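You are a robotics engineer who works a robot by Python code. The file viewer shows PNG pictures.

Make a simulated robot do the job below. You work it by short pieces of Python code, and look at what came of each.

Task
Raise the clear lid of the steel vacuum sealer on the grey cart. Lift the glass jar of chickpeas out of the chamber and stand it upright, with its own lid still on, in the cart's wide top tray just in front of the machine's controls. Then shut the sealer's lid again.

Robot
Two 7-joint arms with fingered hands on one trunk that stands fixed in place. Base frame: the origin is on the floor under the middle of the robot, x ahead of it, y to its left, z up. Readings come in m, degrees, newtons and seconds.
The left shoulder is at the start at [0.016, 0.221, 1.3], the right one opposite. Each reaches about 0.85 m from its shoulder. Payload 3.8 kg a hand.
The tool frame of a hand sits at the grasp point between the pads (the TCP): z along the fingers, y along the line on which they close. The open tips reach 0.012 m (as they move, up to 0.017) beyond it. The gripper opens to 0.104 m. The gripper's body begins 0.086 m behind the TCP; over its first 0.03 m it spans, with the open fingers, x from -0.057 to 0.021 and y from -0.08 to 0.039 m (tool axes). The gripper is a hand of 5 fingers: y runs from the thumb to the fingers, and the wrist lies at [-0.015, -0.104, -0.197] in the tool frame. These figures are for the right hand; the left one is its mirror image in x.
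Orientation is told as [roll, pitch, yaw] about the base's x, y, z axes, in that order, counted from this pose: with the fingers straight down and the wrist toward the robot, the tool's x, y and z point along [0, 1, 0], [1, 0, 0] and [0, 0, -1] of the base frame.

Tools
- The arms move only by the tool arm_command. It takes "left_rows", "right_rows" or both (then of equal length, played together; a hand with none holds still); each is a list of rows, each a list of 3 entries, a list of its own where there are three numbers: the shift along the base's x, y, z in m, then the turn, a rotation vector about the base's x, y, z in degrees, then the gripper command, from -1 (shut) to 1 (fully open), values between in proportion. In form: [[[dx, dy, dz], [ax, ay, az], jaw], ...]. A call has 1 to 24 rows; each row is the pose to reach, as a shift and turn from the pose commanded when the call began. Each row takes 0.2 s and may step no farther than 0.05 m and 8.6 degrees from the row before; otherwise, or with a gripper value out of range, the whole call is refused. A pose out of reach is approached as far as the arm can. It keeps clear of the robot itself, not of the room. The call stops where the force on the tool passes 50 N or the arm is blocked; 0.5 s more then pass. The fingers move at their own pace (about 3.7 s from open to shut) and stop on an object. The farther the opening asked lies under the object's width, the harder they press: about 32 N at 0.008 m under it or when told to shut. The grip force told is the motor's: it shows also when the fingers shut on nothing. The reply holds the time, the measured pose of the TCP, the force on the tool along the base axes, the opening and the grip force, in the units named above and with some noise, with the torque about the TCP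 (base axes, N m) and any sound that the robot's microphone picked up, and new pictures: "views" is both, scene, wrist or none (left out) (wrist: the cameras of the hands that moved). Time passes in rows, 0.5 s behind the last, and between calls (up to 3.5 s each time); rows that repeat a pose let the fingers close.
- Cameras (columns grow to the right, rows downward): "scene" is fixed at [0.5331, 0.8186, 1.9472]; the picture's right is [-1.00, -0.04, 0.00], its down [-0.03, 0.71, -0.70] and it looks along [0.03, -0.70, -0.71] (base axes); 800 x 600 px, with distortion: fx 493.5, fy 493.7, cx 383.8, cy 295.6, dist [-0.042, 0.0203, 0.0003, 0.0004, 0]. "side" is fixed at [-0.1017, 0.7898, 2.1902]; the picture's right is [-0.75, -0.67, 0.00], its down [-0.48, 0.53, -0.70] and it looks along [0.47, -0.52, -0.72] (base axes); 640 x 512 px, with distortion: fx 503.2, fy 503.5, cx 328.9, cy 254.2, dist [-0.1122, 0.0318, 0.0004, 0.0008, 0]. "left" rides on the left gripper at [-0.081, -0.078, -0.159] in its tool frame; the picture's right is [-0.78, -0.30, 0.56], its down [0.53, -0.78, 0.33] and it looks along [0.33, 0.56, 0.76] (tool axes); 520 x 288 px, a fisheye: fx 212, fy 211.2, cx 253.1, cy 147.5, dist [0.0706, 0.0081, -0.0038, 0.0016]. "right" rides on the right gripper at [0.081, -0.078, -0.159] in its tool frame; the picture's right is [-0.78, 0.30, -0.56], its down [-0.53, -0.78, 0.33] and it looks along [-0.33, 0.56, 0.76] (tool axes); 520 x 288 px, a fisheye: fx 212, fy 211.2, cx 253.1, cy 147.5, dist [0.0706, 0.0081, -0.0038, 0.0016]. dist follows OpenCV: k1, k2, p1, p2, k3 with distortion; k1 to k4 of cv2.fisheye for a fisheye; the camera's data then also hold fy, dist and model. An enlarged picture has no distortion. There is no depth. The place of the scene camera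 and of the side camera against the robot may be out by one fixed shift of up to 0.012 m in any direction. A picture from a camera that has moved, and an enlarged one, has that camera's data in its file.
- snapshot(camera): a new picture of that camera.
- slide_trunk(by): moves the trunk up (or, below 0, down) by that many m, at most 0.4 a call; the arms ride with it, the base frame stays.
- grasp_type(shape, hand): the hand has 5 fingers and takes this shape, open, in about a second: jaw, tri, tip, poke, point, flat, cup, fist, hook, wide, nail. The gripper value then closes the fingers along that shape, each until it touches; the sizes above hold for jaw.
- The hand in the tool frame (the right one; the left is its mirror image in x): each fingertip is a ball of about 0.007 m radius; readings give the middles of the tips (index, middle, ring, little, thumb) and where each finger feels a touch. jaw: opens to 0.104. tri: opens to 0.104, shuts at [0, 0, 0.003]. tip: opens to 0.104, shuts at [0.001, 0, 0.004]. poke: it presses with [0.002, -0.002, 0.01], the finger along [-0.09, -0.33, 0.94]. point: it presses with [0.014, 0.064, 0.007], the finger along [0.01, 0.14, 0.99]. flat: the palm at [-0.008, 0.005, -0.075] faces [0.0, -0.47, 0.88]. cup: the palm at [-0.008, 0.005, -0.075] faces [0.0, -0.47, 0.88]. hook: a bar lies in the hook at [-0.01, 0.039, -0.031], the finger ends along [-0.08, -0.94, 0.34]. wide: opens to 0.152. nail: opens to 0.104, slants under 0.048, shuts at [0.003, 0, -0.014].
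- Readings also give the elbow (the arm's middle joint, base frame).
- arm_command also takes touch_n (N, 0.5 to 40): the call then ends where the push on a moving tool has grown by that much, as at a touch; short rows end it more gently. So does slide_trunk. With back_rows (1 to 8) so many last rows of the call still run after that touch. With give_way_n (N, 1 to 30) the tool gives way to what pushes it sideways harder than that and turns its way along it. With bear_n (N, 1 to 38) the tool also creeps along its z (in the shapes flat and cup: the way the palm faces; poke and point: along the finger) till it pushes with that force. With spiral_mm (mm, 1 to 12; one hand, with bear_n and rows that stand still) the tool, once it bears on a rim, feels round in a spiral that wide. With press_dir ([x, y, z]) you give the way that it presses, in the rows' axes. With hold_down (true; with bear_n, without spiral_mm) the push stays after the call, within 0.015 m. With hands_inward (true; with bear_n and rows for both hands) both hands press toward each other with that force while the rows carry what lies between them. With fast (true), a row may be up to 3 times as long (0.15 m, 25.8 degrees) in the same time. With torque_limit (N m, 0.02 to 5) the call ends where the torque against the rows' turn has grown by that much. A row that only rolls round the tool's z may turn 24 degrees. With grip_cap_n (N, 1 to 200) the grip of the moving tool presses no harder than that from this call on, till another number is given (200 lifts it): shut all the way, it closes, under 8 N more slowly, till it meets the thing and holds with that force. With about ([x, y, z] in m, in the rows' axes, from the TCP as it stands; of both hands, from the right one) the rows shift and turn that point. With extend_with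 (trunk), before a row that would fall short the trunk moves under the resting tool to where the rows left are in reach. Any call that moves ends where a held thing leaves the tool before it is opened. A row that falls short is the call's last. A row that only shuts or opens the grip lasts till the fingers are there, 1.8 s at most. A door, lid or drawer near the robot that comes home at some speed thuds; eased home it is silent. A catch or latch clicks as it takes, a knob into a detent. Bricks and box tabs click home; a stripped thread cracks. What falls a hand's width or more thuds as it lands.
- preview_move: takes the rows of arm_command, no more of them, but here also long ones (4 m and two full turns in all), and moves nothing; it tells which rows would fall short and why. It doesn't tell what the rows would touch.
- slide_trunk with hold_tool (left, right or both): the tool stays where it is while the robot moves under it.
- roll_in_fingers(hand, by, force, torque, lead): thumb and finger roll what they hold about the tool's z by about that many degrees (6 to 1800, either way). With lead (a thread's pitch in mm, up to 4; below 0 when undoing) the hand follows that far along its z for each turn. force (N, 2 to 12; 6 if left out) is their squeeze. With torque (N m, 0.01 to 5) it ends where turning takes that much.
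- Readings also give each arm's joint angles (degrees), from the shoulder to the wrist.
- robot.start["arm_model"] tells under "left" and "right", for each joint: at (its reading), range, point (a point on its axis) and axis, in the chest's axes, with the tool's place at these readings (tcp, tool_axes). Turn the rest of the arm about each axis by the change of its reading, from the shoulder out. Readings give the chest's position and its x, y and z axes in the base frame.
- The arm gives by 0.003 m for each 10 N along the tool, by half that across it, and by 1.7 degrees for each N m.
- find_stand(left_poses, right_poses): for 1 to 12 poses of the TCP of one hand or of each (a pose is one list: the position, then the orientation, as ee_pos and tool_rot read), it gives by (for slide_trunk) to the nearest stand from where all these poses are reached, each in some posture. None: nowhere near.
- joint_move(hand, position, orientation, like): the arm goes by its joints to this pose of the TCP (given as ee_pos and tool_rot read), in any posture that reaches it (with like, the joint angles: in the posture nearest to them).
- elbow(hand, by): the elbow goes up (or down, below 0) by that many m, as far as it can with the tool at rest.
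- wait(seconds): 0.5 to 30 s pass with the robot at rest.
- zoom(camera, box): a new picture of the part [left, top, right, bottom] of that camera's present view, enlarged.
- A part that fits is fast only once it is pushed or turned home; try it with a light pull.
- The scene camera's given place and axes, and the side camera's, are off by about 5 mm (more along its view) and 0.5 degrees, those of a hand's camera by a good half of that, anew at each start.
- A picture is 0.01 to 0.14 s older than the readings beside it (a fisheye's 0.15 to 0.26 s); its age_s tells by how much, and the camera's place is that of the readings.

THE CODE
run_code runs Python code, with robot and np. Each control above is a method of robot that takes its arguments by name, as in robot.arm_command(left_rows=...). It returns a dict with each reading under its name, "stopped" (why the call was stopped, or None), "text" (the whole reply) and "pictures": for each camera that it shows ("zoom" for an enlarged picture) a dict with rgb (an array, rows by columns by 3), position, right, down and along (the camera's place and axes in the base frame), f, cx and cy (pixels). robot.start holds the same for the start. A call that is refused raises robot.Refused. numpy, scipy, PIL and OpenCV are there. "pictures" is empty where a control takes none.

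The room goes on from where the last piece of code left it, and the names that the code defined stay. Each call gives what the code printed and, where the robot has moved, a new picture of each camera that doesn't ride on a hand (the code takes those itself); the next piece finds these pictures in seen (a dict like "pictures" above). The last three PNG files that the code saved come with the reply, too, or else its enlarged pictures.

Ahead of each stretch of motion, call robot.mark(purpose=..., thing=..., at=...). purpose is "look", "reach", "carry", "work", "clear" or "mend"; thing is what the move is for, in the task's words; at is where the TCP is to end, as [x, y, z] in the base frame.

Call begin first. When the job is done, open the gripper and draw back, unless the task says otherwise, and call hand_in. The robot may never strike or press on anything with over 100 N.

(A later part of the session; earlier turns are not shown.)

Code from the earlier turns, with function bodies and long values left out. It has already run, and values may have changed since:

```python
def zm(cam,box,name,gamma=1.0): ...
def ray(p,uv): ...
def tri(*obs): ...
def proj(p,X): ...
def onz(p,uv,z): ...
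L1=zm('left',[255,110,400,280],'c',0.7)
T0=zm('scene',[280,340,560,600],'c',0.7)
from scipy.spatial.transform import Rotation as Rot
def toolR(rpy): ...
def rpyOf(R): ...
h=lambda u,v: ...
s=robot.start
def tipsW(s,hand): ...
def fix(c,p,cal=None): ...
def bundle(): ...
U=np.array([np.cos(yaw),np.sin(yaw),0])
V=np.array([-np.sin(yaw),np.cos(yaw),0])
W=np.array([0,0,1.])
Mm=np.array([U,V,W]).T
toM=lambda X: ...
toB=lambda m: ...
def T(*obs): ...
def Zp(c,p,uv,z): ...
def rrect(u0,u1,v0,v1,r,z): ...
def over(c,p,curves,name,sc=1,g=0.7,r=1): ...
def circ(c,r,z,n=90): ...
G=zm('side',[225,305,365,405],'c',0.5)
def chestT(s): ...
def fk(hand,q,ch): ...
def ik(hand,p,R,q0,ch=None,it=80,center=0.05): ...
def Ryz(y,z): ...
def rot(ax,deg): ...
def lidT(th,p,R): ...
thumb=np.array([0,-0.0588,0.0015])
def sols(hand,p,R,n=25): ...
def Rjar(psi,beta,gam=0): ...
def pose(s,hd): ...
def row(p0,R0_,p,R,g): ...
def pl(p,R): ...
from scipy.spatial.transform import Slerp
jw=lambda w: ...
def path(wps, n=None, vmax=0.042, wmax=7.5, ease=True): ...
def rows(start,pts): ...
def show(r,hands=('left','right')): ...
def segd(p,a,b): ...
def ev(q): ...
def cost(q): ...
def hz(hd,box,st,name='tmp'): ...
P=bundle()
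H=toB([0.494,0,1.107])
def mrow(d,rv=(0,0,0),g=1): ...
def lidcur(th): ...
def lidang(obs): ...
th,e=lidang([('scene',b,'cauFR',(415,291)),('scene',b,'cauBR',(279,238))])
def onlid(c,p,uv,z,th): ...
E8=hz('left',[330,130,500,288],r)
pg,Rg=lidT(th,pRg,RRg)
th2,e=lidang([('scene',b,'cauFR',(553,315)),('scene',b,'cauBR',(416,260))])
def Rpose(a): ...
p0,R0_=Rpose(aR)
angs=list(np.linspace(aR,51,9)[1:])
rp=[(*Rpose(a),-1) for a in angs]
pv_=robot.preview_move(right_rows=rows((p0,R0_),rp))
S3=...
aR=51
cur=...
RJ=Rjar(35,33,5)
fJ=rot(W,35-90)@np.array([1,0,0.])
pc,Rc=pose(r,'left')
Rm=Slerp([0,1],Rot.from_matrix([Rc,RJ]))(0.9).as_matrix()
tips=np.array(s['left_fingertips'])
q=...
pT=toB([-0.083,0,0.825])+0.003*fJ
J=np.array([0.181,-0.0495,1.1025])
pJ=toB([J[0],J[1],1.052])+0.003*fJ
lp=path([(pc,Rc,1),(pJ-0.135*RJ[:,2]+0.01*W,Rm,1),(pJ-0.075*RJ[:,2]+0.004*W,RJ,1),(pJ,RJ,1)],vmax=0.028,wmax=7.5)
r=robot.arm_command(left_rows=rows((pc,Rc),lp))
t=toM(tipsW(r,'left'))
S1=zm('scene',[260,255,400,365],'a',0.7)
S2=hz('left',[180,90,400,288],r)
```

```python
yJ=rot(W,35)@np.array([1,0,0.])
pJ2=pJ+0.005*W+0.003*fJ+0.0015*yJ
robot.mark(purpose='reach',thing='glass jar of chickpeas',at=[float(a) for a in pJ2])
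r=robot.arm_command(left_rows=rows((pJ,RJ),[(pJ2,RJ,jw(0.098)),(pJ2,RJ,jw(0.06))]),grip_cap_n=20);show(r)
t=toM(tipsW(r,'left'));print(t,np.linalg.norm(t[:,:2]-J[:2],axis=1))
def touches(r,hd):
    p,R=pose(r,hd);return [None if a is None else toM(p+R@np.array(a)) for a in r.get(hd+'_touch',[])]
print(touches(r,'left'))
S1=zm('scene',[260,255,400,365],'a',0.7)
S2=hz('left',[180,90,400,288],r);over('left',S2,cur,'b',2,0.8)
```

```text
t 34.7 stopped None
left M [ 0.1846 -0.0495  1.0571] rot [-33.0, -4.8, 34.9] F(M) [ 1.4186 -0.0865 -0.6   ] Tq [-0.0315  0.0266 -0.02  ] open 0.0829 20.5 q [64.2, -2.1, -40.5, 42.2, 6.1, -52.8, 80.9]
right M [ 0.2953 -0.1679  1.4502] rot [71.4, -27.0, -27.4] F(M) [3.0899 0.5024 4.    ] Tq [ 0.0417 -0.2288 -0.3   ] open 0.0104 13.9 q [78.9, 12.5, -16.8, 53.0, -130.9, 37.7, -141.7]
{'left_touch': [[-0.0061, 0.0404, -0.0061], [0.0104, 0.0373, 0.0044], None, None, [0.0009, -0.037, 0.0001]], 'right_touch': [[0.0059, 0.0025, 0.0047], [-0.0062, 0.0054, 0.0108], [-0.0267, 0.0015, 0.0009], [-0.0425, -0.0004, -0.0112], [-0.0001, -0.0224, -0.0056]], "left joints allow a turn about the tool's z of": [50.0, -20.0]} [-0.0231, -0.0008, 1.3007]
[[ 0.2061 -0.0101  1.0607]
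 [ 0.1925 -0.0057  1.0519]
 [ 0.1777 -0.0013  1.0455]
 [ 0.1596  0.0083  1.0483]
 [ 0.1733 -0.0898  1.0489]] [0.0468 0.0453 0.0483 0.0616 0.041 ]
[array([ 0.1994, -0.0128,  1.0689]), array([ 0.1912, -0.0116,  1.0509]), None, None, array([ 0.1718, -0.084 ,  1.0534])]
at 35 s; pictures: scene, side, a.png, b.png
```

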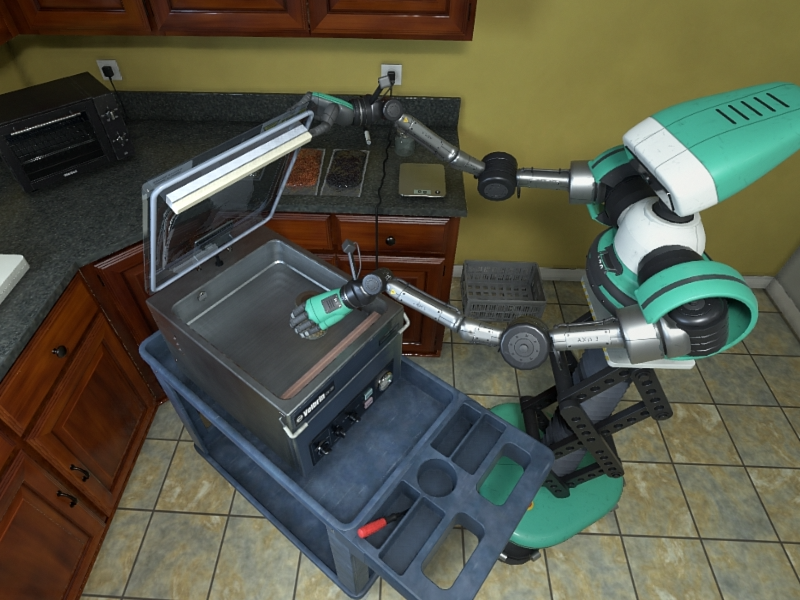

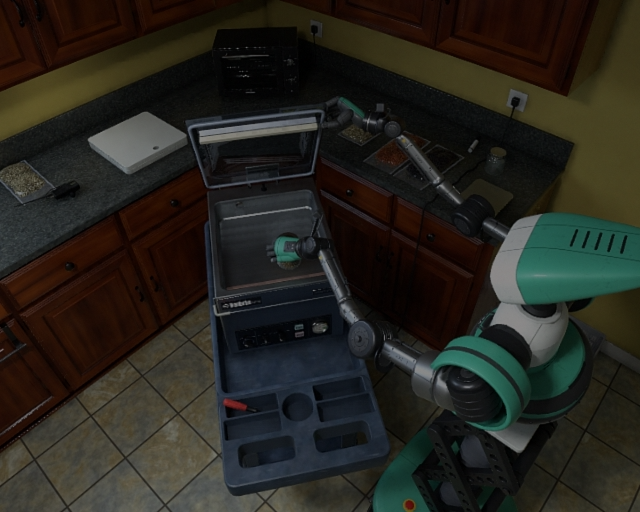

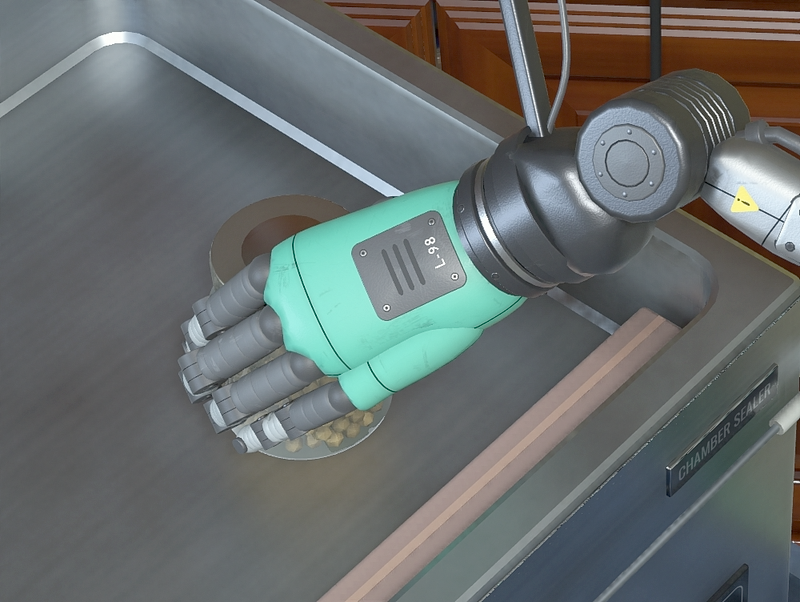

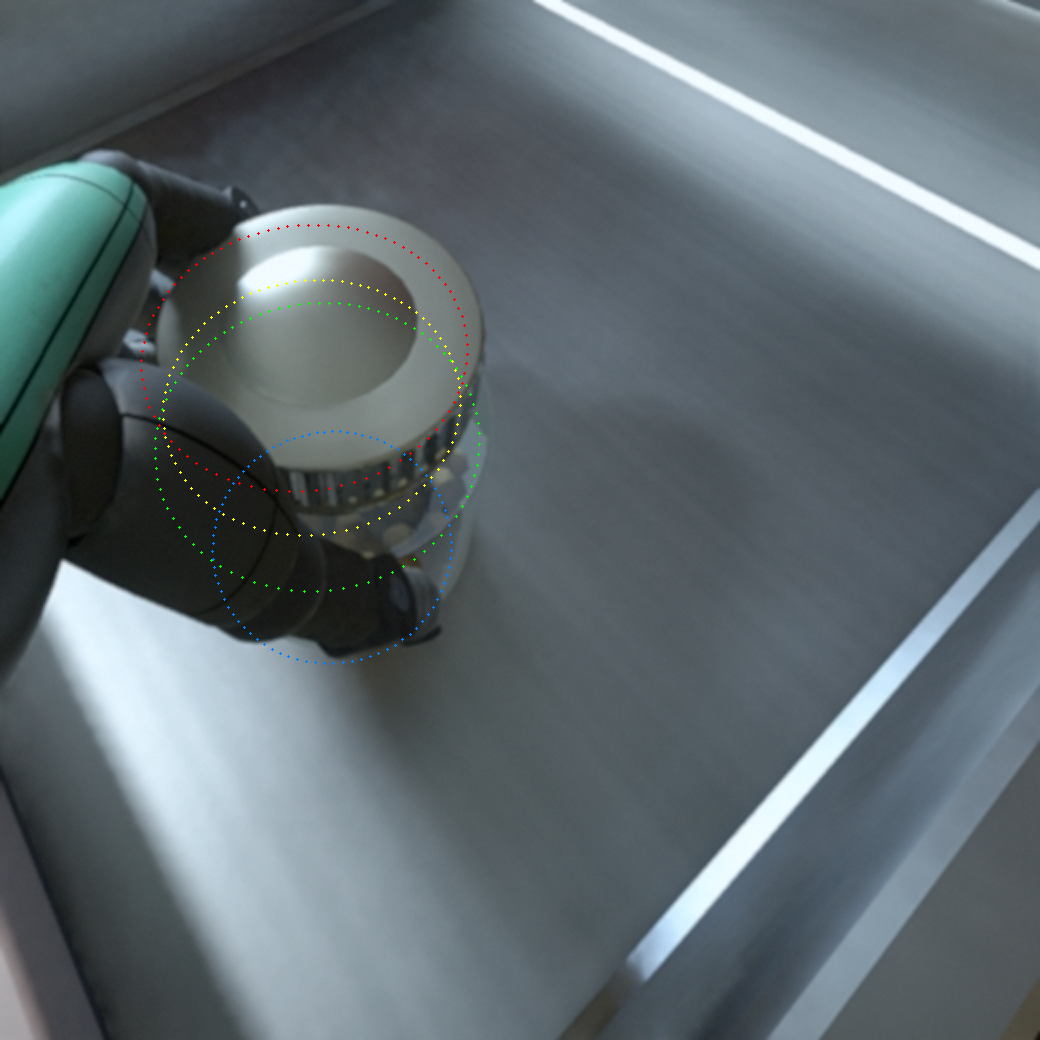

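```python
gJ=jw(0.06)
pUp=pJ2+0.12*W-0.05*U+0.008*V
lp=path([(pJ2,RJ,gJ),(pJ2+0.04*W-0.003*U,RJ,gJ),(pJ2+0.095*W-0.022*U+0.003*V,RJ,gJ),(pUp,RJ,gJ)],vmax=0.022)
robot.mark(purpose='carry',thing='glass jar of chickpeas',at=[float(a) for a in pT])
r=robot.arm_command(left_rows=rows((pJ2,RJ),lp));show(r)
S1=zm('scene',[260,235,400,345],'a',0.7)
Jn=J+[0.004,0.002,0]+toM(pUp)-toM(pJ2)
def jarcur(Jn):
    d=Jn[2]-1.1025
    return [(circ(Jn,0.033,1.1025+d),(255,0,0)),(circ(Jn,0.036,1.003+d),(0,128,255))]
over('scene',S1,jarcur(Jn),'a',1,0.7)
S2=hz('left',[180,90,400,288],r);over('left',S2,jarcur(Jn),'b',2,0.8)
S3=zm('side',[245,205,335,295],'c',0.5);over('side',S3,jarcur(Jn),'c',1.3,0.5)
```

```text
t 37.1 stopped None
left M [ 0.136  -0.0414  1.1777] rot [-32.9, -4.9, 34.9] F(M) [ 0.2659  0.3151 -4.3   ] Tq [-0.0441 -0.0072 -0.02  ] open 0.0775 20.0 q [65.5, 7.7, -37.4, 67.2, 13.1, -73.7, 76.3]
right M [ 0.2953 -0.1681  1.4502] rot [71.4, -27.0, -27.4] F(M) [ 1.8374 -0.1543  5.2   ] Tq [ 0.1012 -0.2599 -0.26  ] open 0.0093 14.4 q [79.0, 12.5, -16.8, 53.0, -130.8, 37.7, -141.8]
{'left_touch': [[-0.0065, 0.04, -0.0047], [0.0094, 0.0373, 0.0042], None, None, [0.0013, -0.0375, 0.0013]], 'right_touch': [[0.006, 0.002, 0.0056], [-0.0065, 0.006, 0.0122], [-0.0271, 0.0016, 0.0012], [-0.043, 0.0001, -0.0112], [0.0001, -0.0211, -0.0049]], "left joints allow a turn about the tool's z of": [100.0, -50.0]} [-0.023, -0.0008, 1.3001]
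at 37 s; pictures: scene, side, a.png, b.png, c.png
```

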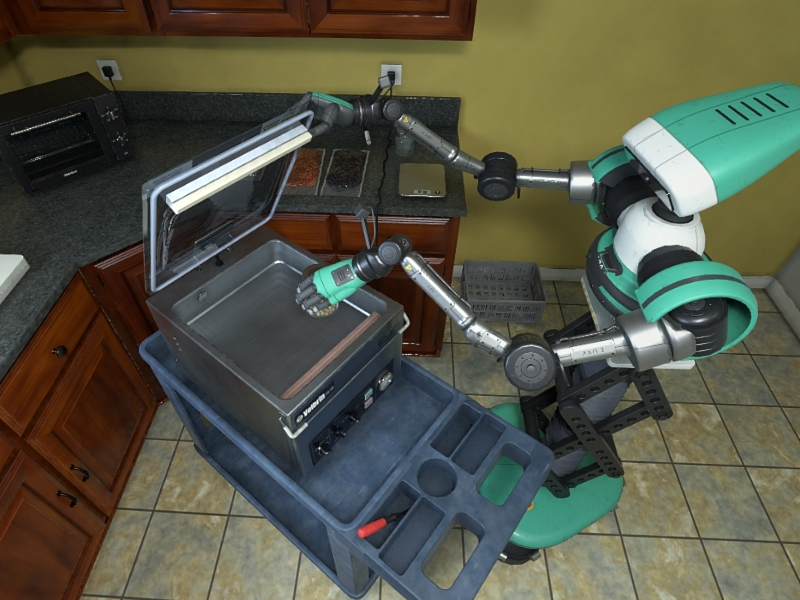

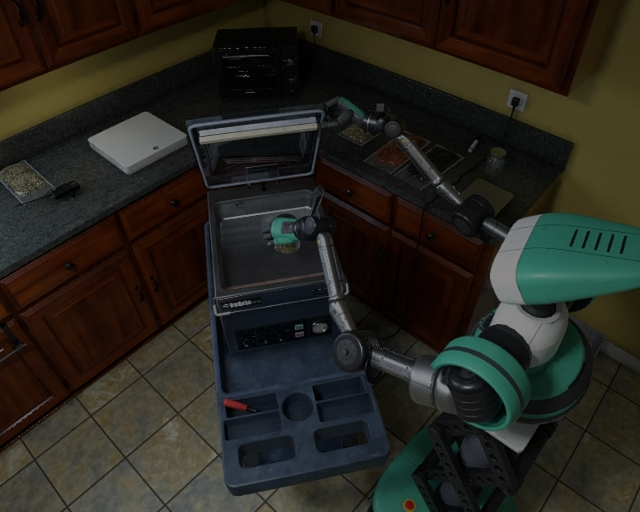

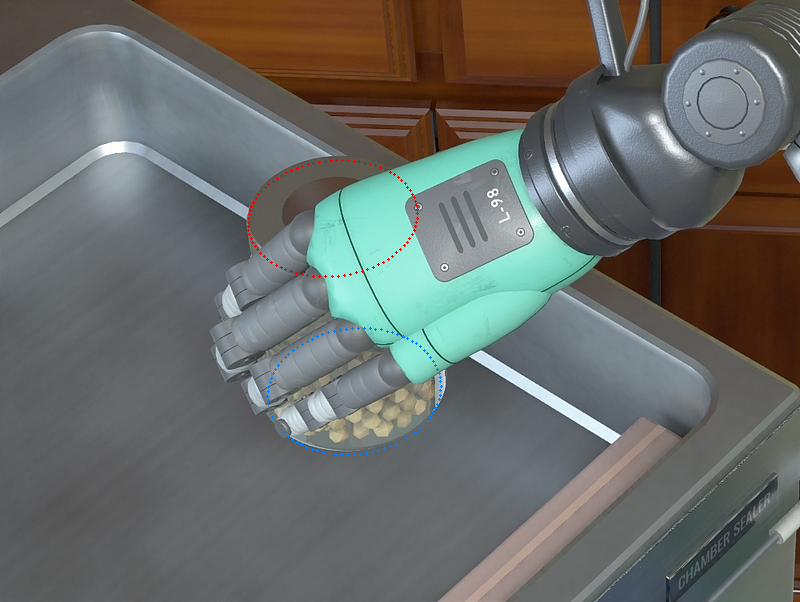

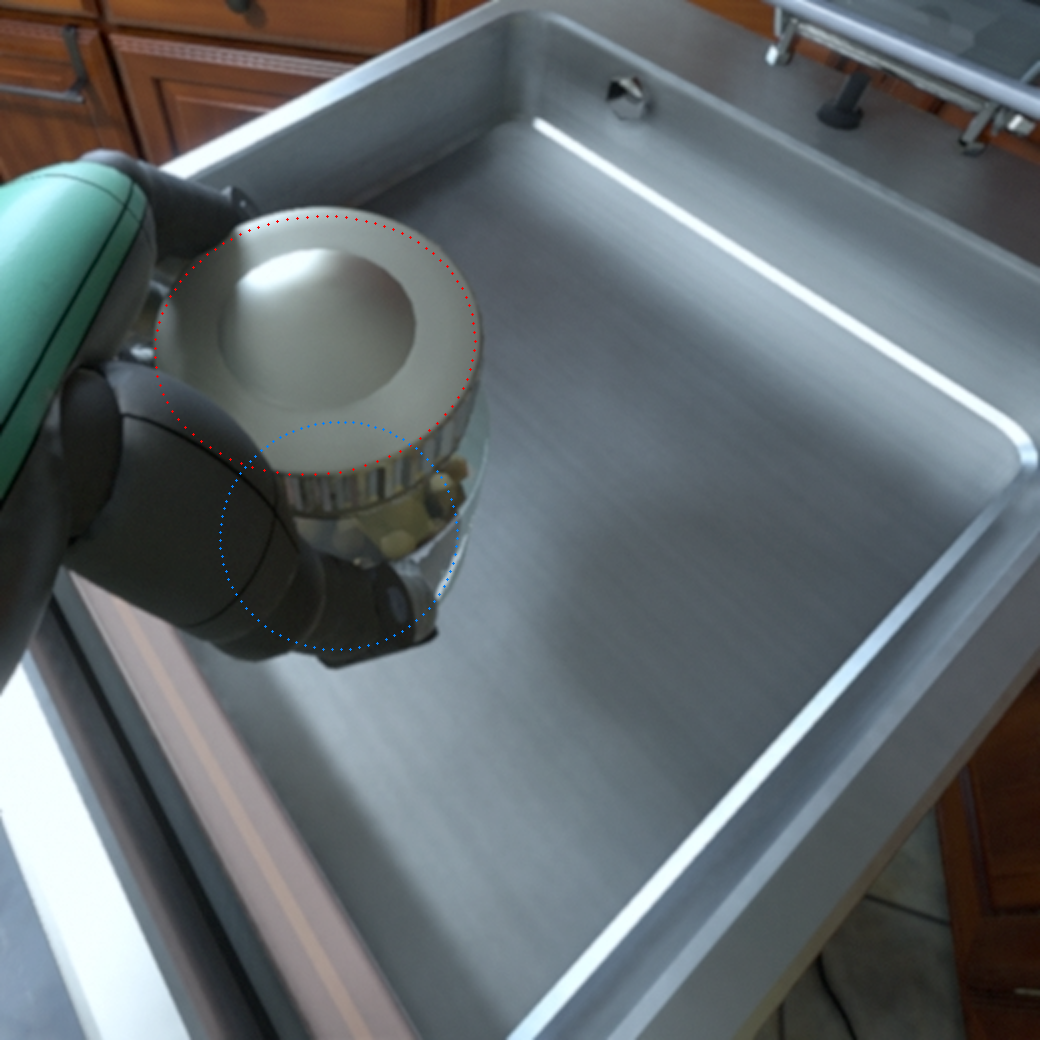

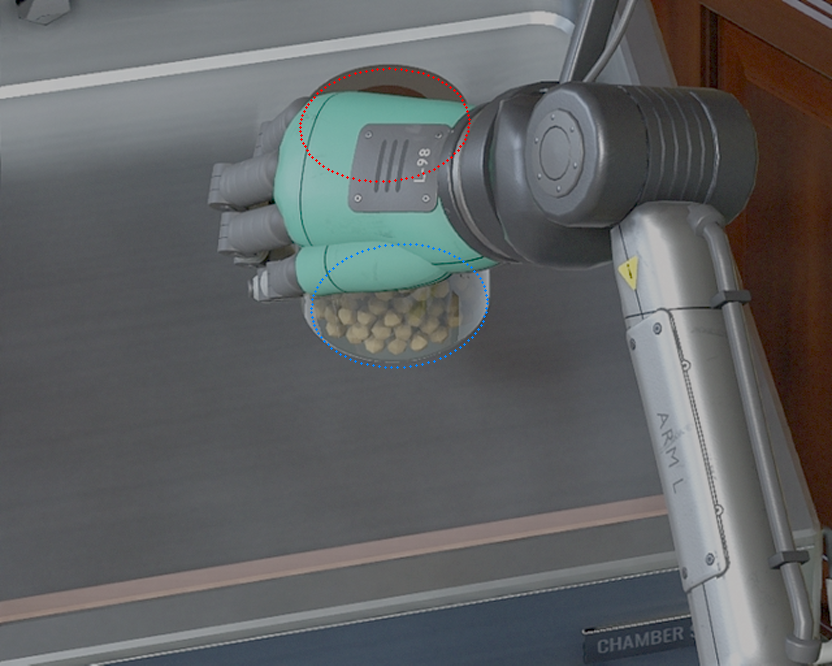

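```python
pDn=toB([-0.084,0,0.85])
lp=path([(pUp,RJ,gJ)]+[(toB(m),RJ,gJ) for m in ([0.03,-0.025,1.182],[-0.06,-0.01,1.160],[-0.088,-0.003,1.07])]+[(pDn,RJ,gJ)],vmax=0.03)
print(len(lp))
pv_=robot.preview_move(left_rows=rows((pUp,RJ),lp));print(pv_['text'])
if pv_['text'].startswith('every row'):
    robot.mark(purpose='carry',thing='glass jar of chickpeas',at=[float(a) for a in pDn-0.02*W])
    r=robot.arm_command(left_rows=rows((pUp,RJ),lp));show(r)
    Jn=J+[0.004,0.002,0]+toM(pDn)-toM(pJ2)
    S1=zm('scene',[310,370,450,480],'a',0.7);over('scene',S1,jarcur(Jn),'a',1,0.7)
    S2=hz('left',[180,90,400,288],r);over('left',S2,jarcur(Jn),'b',2,0.8)
```

```text
20
every row is in reach
left fingertips at the last pose, as now bent (base frame): [[0.597, 0.237, 0.854], [0.589, 0.25, 0.846], [0.58, 0.263, 0.84], [0.57, 0.28, 0.842], [0.525, 0.194, 0.844]]
t 41.5 stopped None
left M [-0.0855  0.0003  0.853 ] rot [-33.0, -4.8, 34.8] F(M) [-0.6395  0.0319 -3.2   ] Tq [ 0.0198 -0.0104  0.01  ] open 0.0775 19.2 q [11.6, 32.1, -27.7, 89.5, 2.7, -39.6, 83.5]
right M [ 0.2952 -0.1681  1.4502] rot [71.4, -27.0, -27.5] F(M) [ 2.0355 -0.2581  3.9   ] Tq [ 0.1034 -0.246  -0.24  ] open 0.0092 13.5 q [78.9, 12.5, -16.7, 53.1, -130.8, 37.6, -141.8]
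{'left_touch': [[-0.0058, 0.04, -0.0041], [0.0103, 0.0362, 0.0048], None, None, [0.002, -0.0374, 0.0021]], 'right_touch': [[0.0057, 0.0015, 0.0054], [-0.0065, 0.0055, 0.0133], [-0.0266, 0.0019, 0.0012], [-0.0433, -0.0001, -0.0109], [-0.0006, -0.0213, -0.0053]], "left joints allow a turn about the tool's z of": [140.0, -150.0]} [-0.0231, -0.0006, 1.3006]
at 41 s; pictures: scene, side, a.png, b.png
```

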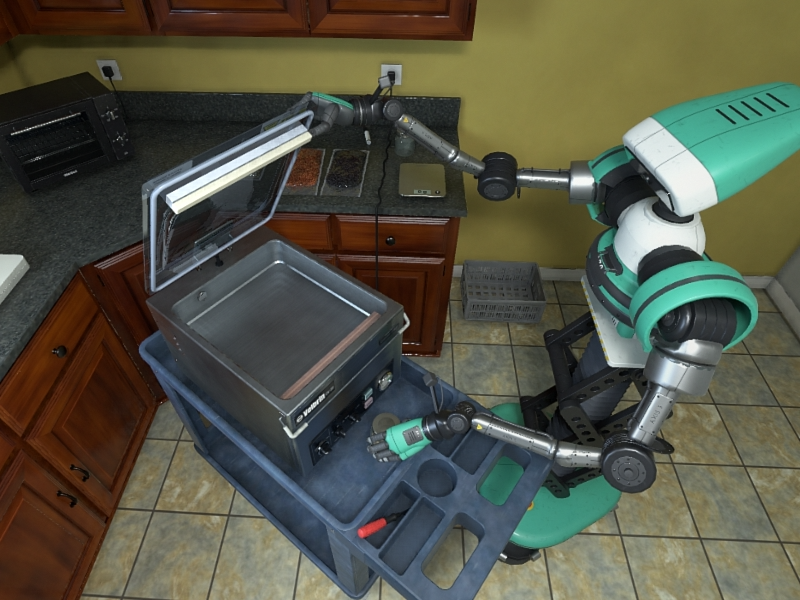

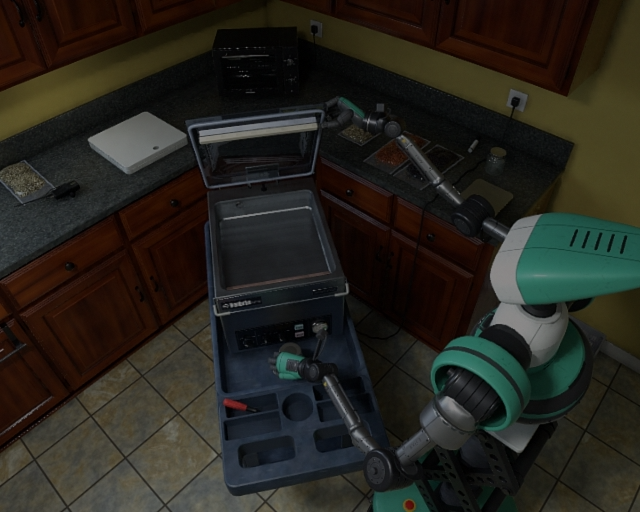

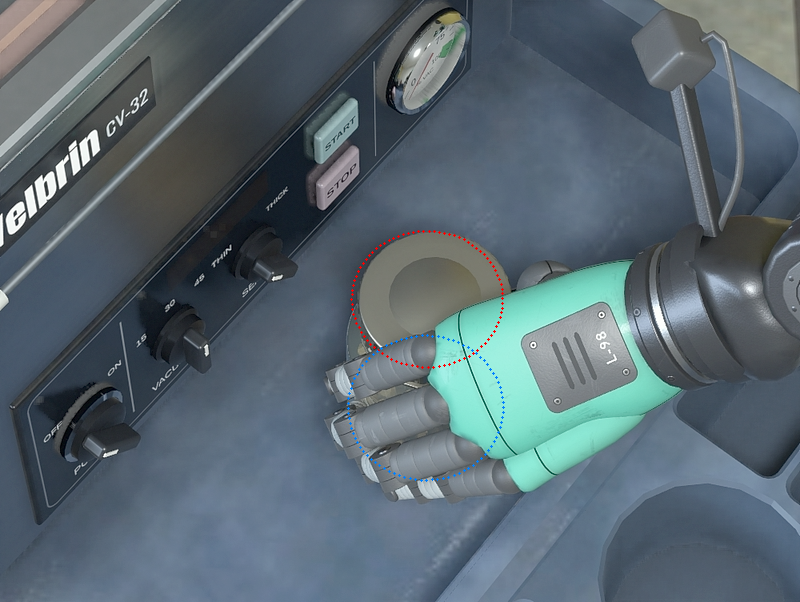

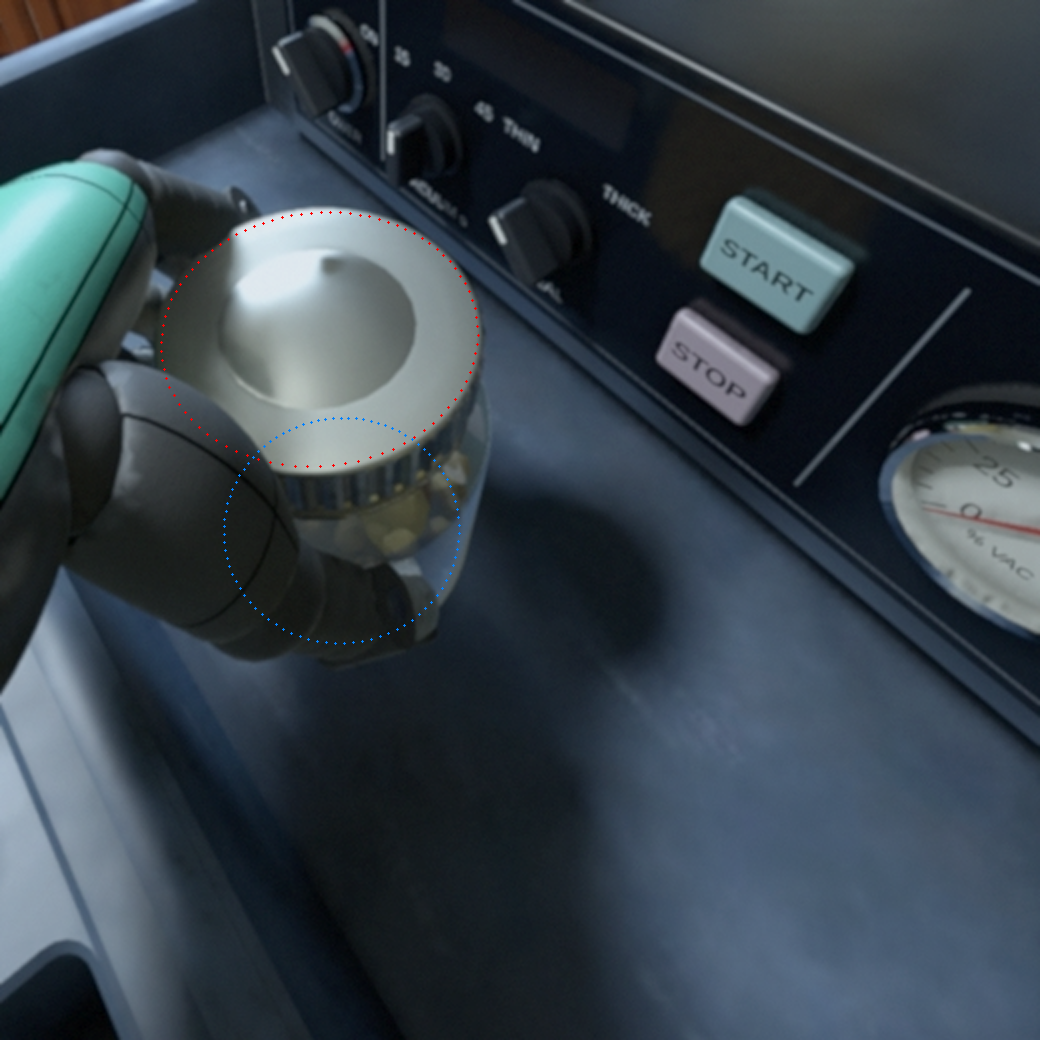

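```python
robot.mark(purpose='carry',thing='glass jar of chickpeas',at=[float(a) for a in pDn-0.02*W+0.004*U])
r=robot.arm_command(left_rows=[mrow([min(0.004,0.002*(i+1)),0,-0.003*(i+1)],g=gJ) for i in range(14)],touch_n=3.5);show(r)
print(touches(r,'left'))
S1=zm('scene',[310,370,450,480],'a',0.7)
S2=hz('left',[180,90,400,288],r);over('left',S2,[],'b',2,0.8)
```

```text
t 43.9 stopped stopped in row 10 (left hand): the force on the tool changed by as much as was asked; the commanded pose now lies on the row's line, as far along as the tool got
left M [-0.0827  0.0016  0.8296] rot [-32.9, -4.8, 34.9] F(M) [-0.4999  0.0093 -2.    ] Tq [-0.0351  0.0487 -0.03  ] open 0.0765 19.8 q [12.3, 29.4, -27.9, 84.4, 0.8, -36.3, 83.4]
right M [ 0.2967 -0.1688  1.4498] rot [71.6, -27.4, -28.1] F(M) [2.7296 0.4891 4.1   ] Tq [ 0.08   -0.2135 -0.2   ] open 0.0096 13.9 q [78.8, 12.6, -16.8, 53.3, -131.2, 37.2, -141.5]
{'left_touch': [[-0.0052, 0.0386, -0.0028], [0.0097, 0.0374, 0.0043], None, None, [-0.0001, -0.0373, 0.0018]], 'right_touch': [[0.0064, 0.003, 0.0047], [-0.0066, 0.0057, 0.0117], [-0.0267, 0.002, 0.001], [-0.0426, -0.0002, -0.0122], [-0.0001, -0.0207, -0.0049]], "left joints allow a turn about the tool's z of": [120.0, -140.0], 'stopped in row 10 (left hand)': "the force on the tool changed by as much as was asked; the commanded pose now lies on the row's line, as far along as the tool got"} [-0.0227, -0.0003, 1.3005]
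[array([-0.0674,  0.0365,  0.838 ]), array([-0.0756,  0.0394,  0.8239]), None, None, array([-0.0939, -0.0337,  0.825 ])]
at 44 s; pictures: scene, side, a.png, b.png
```

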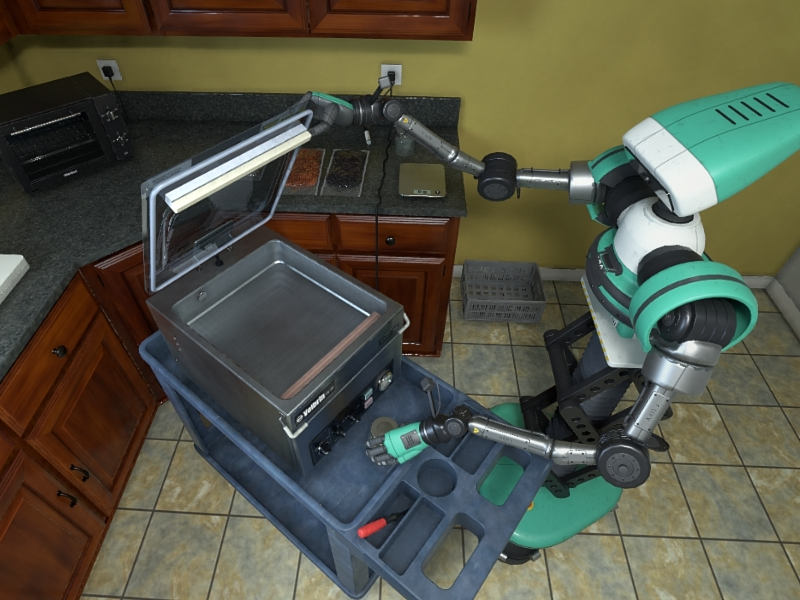

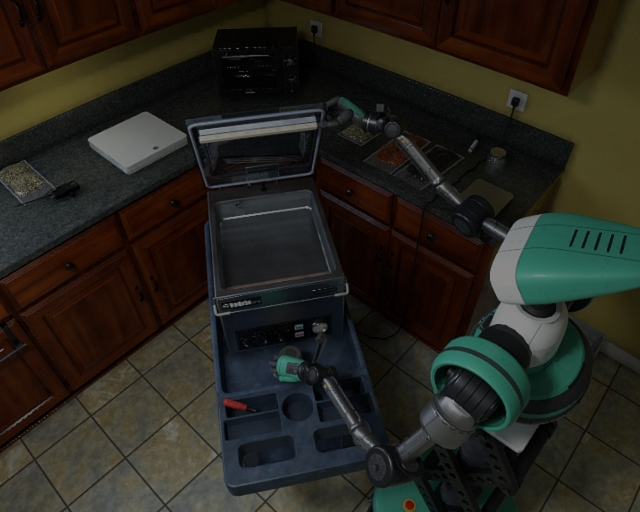

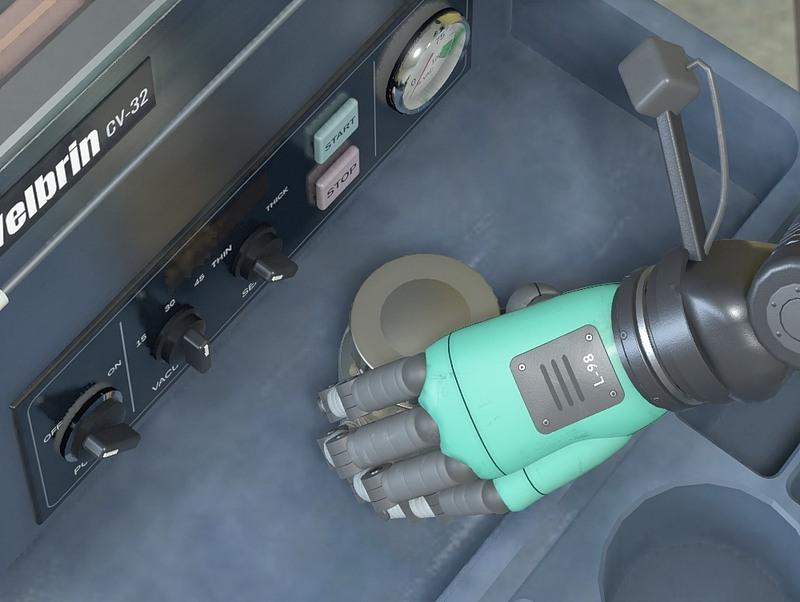

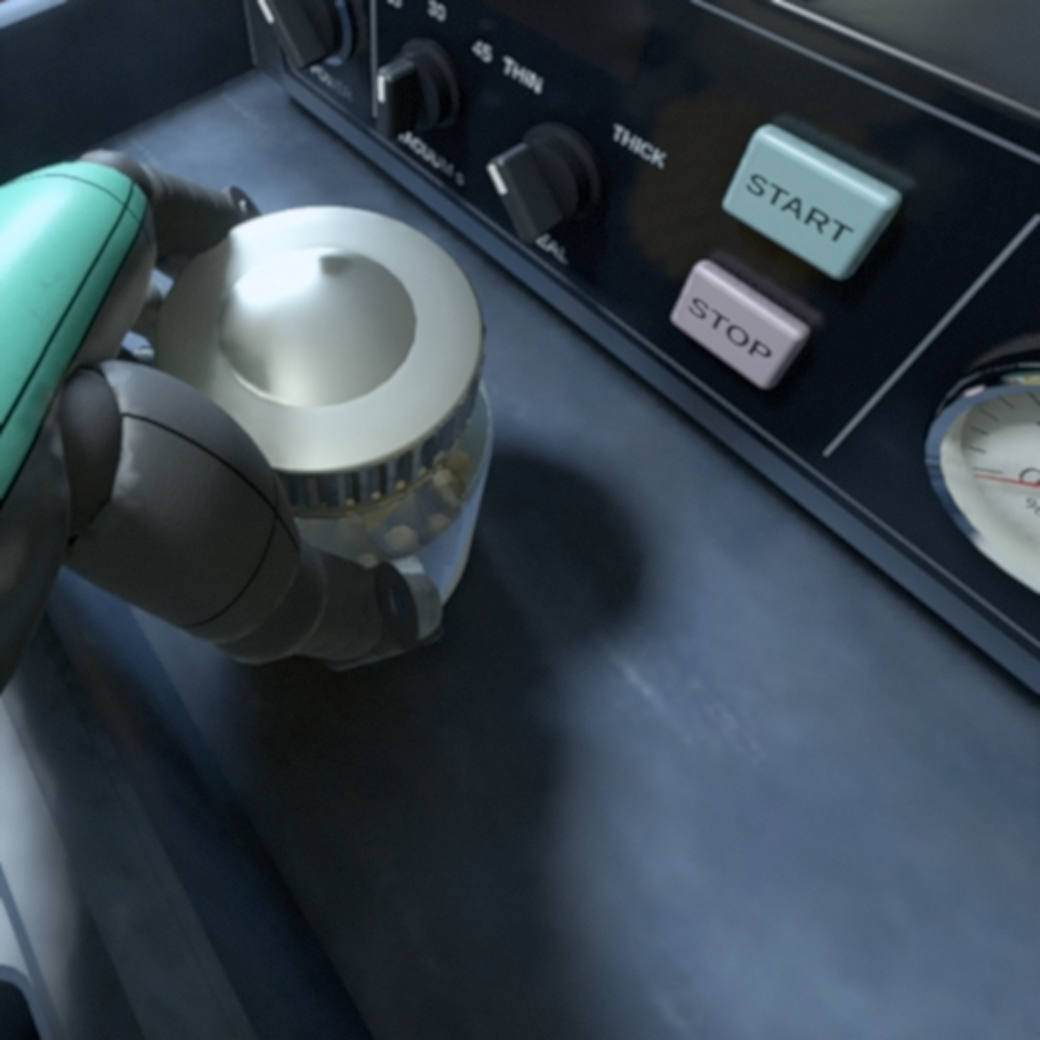

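```python
pc,Rc=pose(r,'left');Rc=RJ
p1=pc-0.001*W
ex=-RJ[:,2]+0.5*W;ex/=np.linalg.norm(ex)
lp=[(p1,RJ,gJ),(p1,RJ,1)]+[(p1+d*ex,RJ,1) for d in (0.006,0.02,0.042,0.068,0.09,0.10)]
robot.mark(purpose='clear',thing='glass jar of chickpeas',at=[float(a) for a in lp[-1][0]])
r=robot.arm_command(left_rows=rows((pc,RJ),lp));show(r)
pLc=lp[-1][0]
S1=zm('scene',[310,370,450,480],'a',0.7)
S2=hz('left',[180,90,400,288],r);over('left',S2,[],'b',2,0.8)
print(r['left_fingertips'])
print(toM((tipsW(r,'right')-H)@rot(V,-60.4).T+H))
```

```text
t 47.5 stopped None
left M [-0.1194  0.01    0.9212] rot [-32.9, -4.9, 35.0] F(M) [-0.3112 -0.5943  0.7   ] Tq [ 0.0023  0.014  -0.01  ] open 0.1027 0.0 q [7.4, 41.9, -22.5, 104.7, 11.0, -47.8, 82.6]
right M [ 0.2968 -0.1687  1.4498] rot [71.5, -27.4, -28.1] F(M) [3.2974 0.8986 3.9   ] Tq [ 0.0791 -0.2635 -0.21  ] open 0.01 14.4 q [78.8, 12.5, -16.8, 53.1, -131.2, 37.1, -141.6]
{'right_touch': [[0.0063, 0.0022, 0.0048], [-0.0067, 0.006, 0.0117], [-0.0285, 0.0019, 0.0012], [-0.043, -0.0004, -0.0119], [0.0003, -0.0212, -0.0051]], "left joints allow a turn about the tool's z of": [340.0, -140.0]} [-0.0228, -0.0003, 1.3003]
[[-0.007, 0.0571, 0.0029], [0.0106, 0.0588, 0.0044], [0.0282, 0.0599, 0.0], [0.0437, 0.0562, -0.0188], [0.0004, -0.0597, 0.0029]]
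[[ 0.0934 -0.1623  1.1113]
 [ 0.1106 -0.167   1.1123]
 [ 0.126  -0.1738  1.1116]
 [ 0.137  -0.1907  1.11  ]
 [ 0.0985 -0.1689  1.0815]]
at 47 s; pictures: scene, side, a.png, b.png
```

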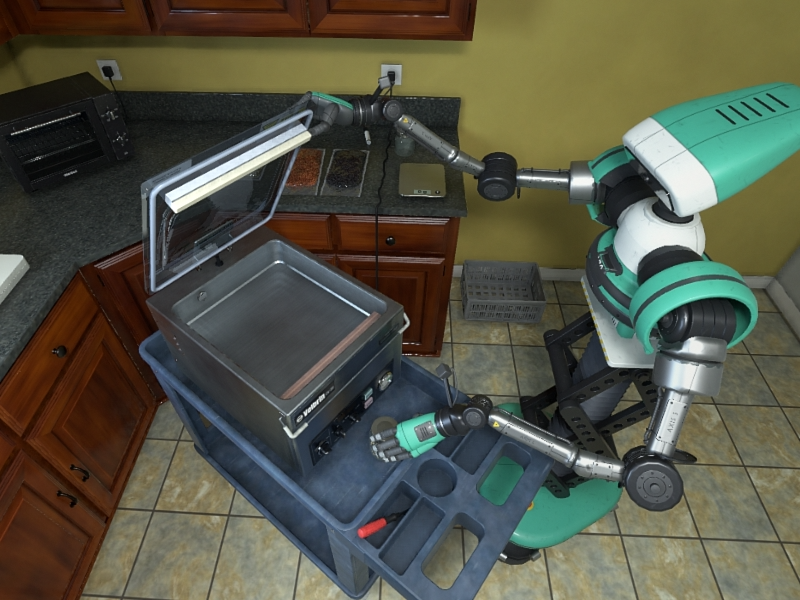

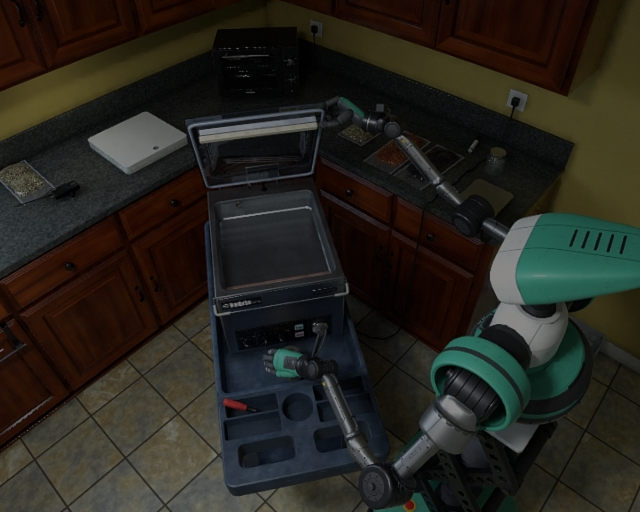

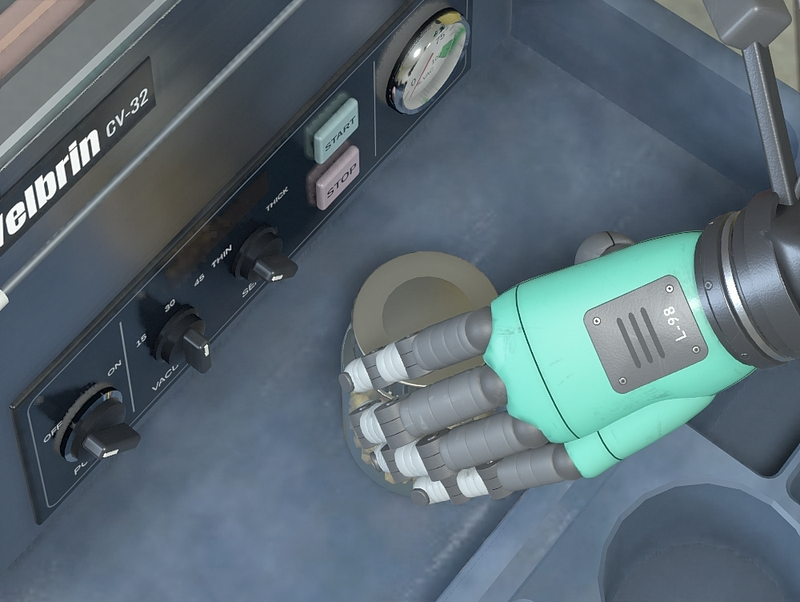

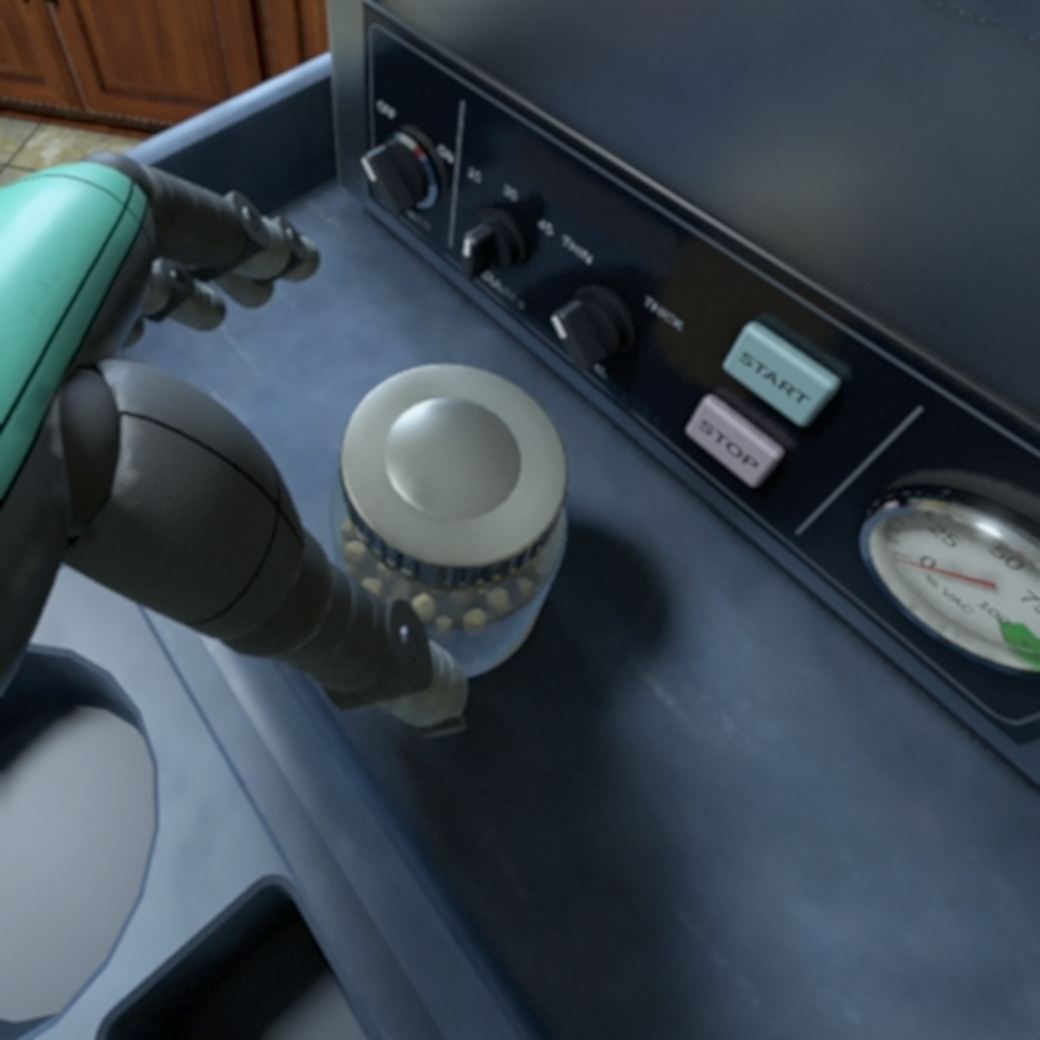

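```python
p51,R51=Rpose(51)
pRs=p51+Mm@np.array([0.0016,-0.0006,-0.0004]);RRs=toolR([71.55,-27.4,-28.1])@toolR([71.4,-27.0,-27.43]).T@R51
n=20
w=np.ones(n);w[0]=0.25;w[1]=0.55;w[2]=0.85;w[-1]=0.15;w[-2]=0.35;w[-3]=0.6;w[-4]=0.85
aEnd=-1.3
angs=51+(aEnd-51)*np.cumsum(w)/w.sum()
rp=[(*Rpose(a),-1) for a in angs]
RLc0=rot(V,9)@Ryz(W,U)
def Lpose(th,back=0,z=1.0925): return lidT(th,toB([0.0075-back,0,z])-RLc0@thumb,RLc0)
pw,Rw=Lpose(7.4);pw=pw-0.045*U
Rm=Slerp([0,1],Rot.from_matrix([RJ,Rw]))([0.2,0.8]).as_matrix()
lp=path([(pLc,RJ,1),(toB([-0.125,0.008,1.02]),Rm[0],1),(toB([-0.085,0.002,1.175]),Rm[1],1),(pw,Rw,1)],n=n)
print(len(lp))
for (p,R,g),a in zip(lp,angs):
    t=toM(p+tips@R.T);print(toM(p),'umax',round(t[:,0].max(),3),'zmin',round(t[:,2].min(),3),'cam',toM(p+R@[-0.081,-0.078,-0.159]),'edge',toM(lidT(th2+a,toB([0.0125,0,1.086]),np.eye(3))[0]))
LR,RR_=rows((pLc,RJ),lp),rows((pRs,RRs),rp)
pv_=robot.preview_move(left_rows=LR,right_rows=RR_);print(pv_['text'])
if pv_['text'].startswith('every row'):
    robot.mark(purpose='work',thing='clear lid of the vacuum sealer',at=[float(a) for a in rp[-1][0]])
    r=robot.arm_command(left_rows=LR,right_rows=RR_);show(r)
    b=zm('scene',[320,230,430,320],'a',0.7)
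    for t_ in (6,7,8): print(t_,proj(fix('scene',b),lidT(t_,P['cauFR'],np.eye(3))[0]),proj(fix('scene',b),lidT(t_,P['cauBR'],np.eye(3))[0]))
    E4=hz('right',[100,110,340,288],r);over('right',E4,[],'b',2,0.8)
    E8=hz('left',[400,60,515,200],r);over('left',E8,[],'c',2,0.8)
```

```text
20
[-0.1208  0.0091  0.9307] umax -0.095 zmin 0.922 cam [-0.172  -0.0753  1.0985] edge [ 0.2278 -0.      1.5088]
[-0.1223  0.0088  0.9508] umax -0.096 zmin 0.941 cam [-0.1798 -0.0806  1.114 ] edge [0.2158 0.     1.5005]
[-0.1239  0.0084  0.9785] umax -0.096 zmin 0.965 cam [-0.1904 -0.0878  1.1342] edge [0.1977 0.     1.4871]
[-0.1248  0.0081  1.0034] umax -0.096 zmin 0.986 cam [-0.2003 -0.0942  1.1509] edge [ 0.1773 -0.      1.4703]
[-0.125   0.008   1.0244] umax -0.095 zmin 1.003 cam [-0.2096 -0.0996  1.1628] edge [ 0.1578 -0.      1.4523]
[-0.1244  0.0079  1.0429] umax -0.093 zmin 1.018 cam [-0.2182 -0.1043  1.1716] edge [0.1393 0.     1.4333]
[-0.1231  0.0076  1.0602] umax -0.092 zmin 1.031 cam [-0.2258 -0.1081  1.1784] edge [0.1219 0.     1.4133]
[-0.121   0.0073  1.0764] umax -0.089 zmin 1.044 cam [-0.2325 -0.1112  1.1835] edge [0.1056 0.     1.3924]
[-0.1182  0.0068  1.0917] umax -0.086 zmin 1.056 cam [-0.2382 -0.1134  1.1871] edge [0.0905 0.     1.3706]
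[-0.1148  0.0062  1.1061] umax -0.083 zmin 1.067 cam [-0.2428 -0.1146  1.1894] edge [0.0766 0.     1.348 ]
[-0.1106  0.0056  1.1198] umax -0.079 zmin 1.078 cam [-0.2463 -0.1148  1.1906] edge [0.064  0.     1.3247]
[-0.1059  0.0048  1.1328] umax -0.075 zmin 1.088 cam [-0.2487 -0.1141  1.1909] edge [ 0.0527 -0.      1.3008]
[-0.1006  0.0041  1.1454] umax -0.071 zmin 1.098 cam [-0.25   -0.1124  1.1906] edge [ 0.0427 -0.      1.2762]
[-0.0946  0.0032  1.1576] umax -0.066 zmin 1.108 cam [-0.25   -0.1097  1.1899] edge [ 0.0341 -0.      1.2512]
[-0.0882  0.0024  1.1695] umax -0.061 zmin 1.118 cam [-0.2488 -0.106   1.189 ] edge [0.0269 0.     1.2257]
[-0.0799  0.0016  1.1812] umax -0.055 zmin 1.128 cam [-0.245  -0.1013  1.188 ] edge [ 0.0211 -0.      1.1998]
[-0.064  0.001  1.192] umax -0.04 zmin 1.137 cam [-0.2331 -0.0956  1.1864] edge [ 0.0172 -0.      1.1776]
[-0.0432  0.0005  1.2022] umax -0.021 zmin 1.146 cam [-0.2153 -0.0888  1.1844] edge [ 0.0152 -0.      1.1619]
[-0.0275  0.0002  1.209 ] umax -0.006 zmin 1.152 cam [-0.2013 -0.0836  1.1829] edge [0.0142 0.     1.1526]
[-0.0202 -0.      1.2121] umax 0.0 zmin 1.155 cam [-0.1947 -0.081   1.1822] edge [0.0138 0.     1.1487]
every row is in reach
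left fingertips at the last pose, as now bent (base frame): [[0.623, 0.164, 1.266], [0.634, 0.177, 1.267], [0.641, 0.192, 1.27], [0.634, 0.216, 1.271], [0.599, 0.188, 1.155]]
right fingertips at the last pose, as now bent (base frame): [[0.614, -0.018, 1.163], [0.625, -0.032, 1.161], [0.634, -0.047, 1.158], [0.633, -0.067, 1.156], [0.611, -0.024, 1.133]]
t 52.6 stopped None
left M [-0.0189 -0.0021  1.2108] rot [0.0, -73.6, -35.7] F(M) [ 0.2699 -0.5451  0.1   ] Tq [-0.0221 -0.0036 -0.01  ] open 0.1027 0.0 q [25.4, 42.8, -21.4, 96.5, -12.7, 16.0, 65.4]
right M [ 0.1018 -0.1687  1.156 ] rot [39.4, -77.0, 0.7] F(M) [-4.0804  0.0162  0.6   ] Tq [ 0.2962 -0.2056 -0.13  ] open 0.0083 13.7 q [28.2, 23.3, -35.4, 87.6, -157.0, -19.5, -158.9]
{'right_touch': [[0.0055, 0.0011, 0.0054], [-0.0073, 0.0055, 0.0118], [-0.0283, 0.0011, 0.0011], [-0.0429, -0.0013, -0.0105], [-0.0005, -0.0229, -0.0041]], "left joints allow a turn about the tool's z of": [260.0, -180.0], "right joints allow a turn about the tool's z of": [40.0, -50.0]} [-0.0252, 0.0004, 1.3022]
6 [[558.3888 366.6567]] [[423.703  303.6708]]
7 [[556.9633 348.3273]] [[421.9188 287.8029]]
8 [[555.1873 329.6667]] [[419.8411 271.6775]]
at 53 s; pictures: scene, side, a.png, b.png, c.png
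```

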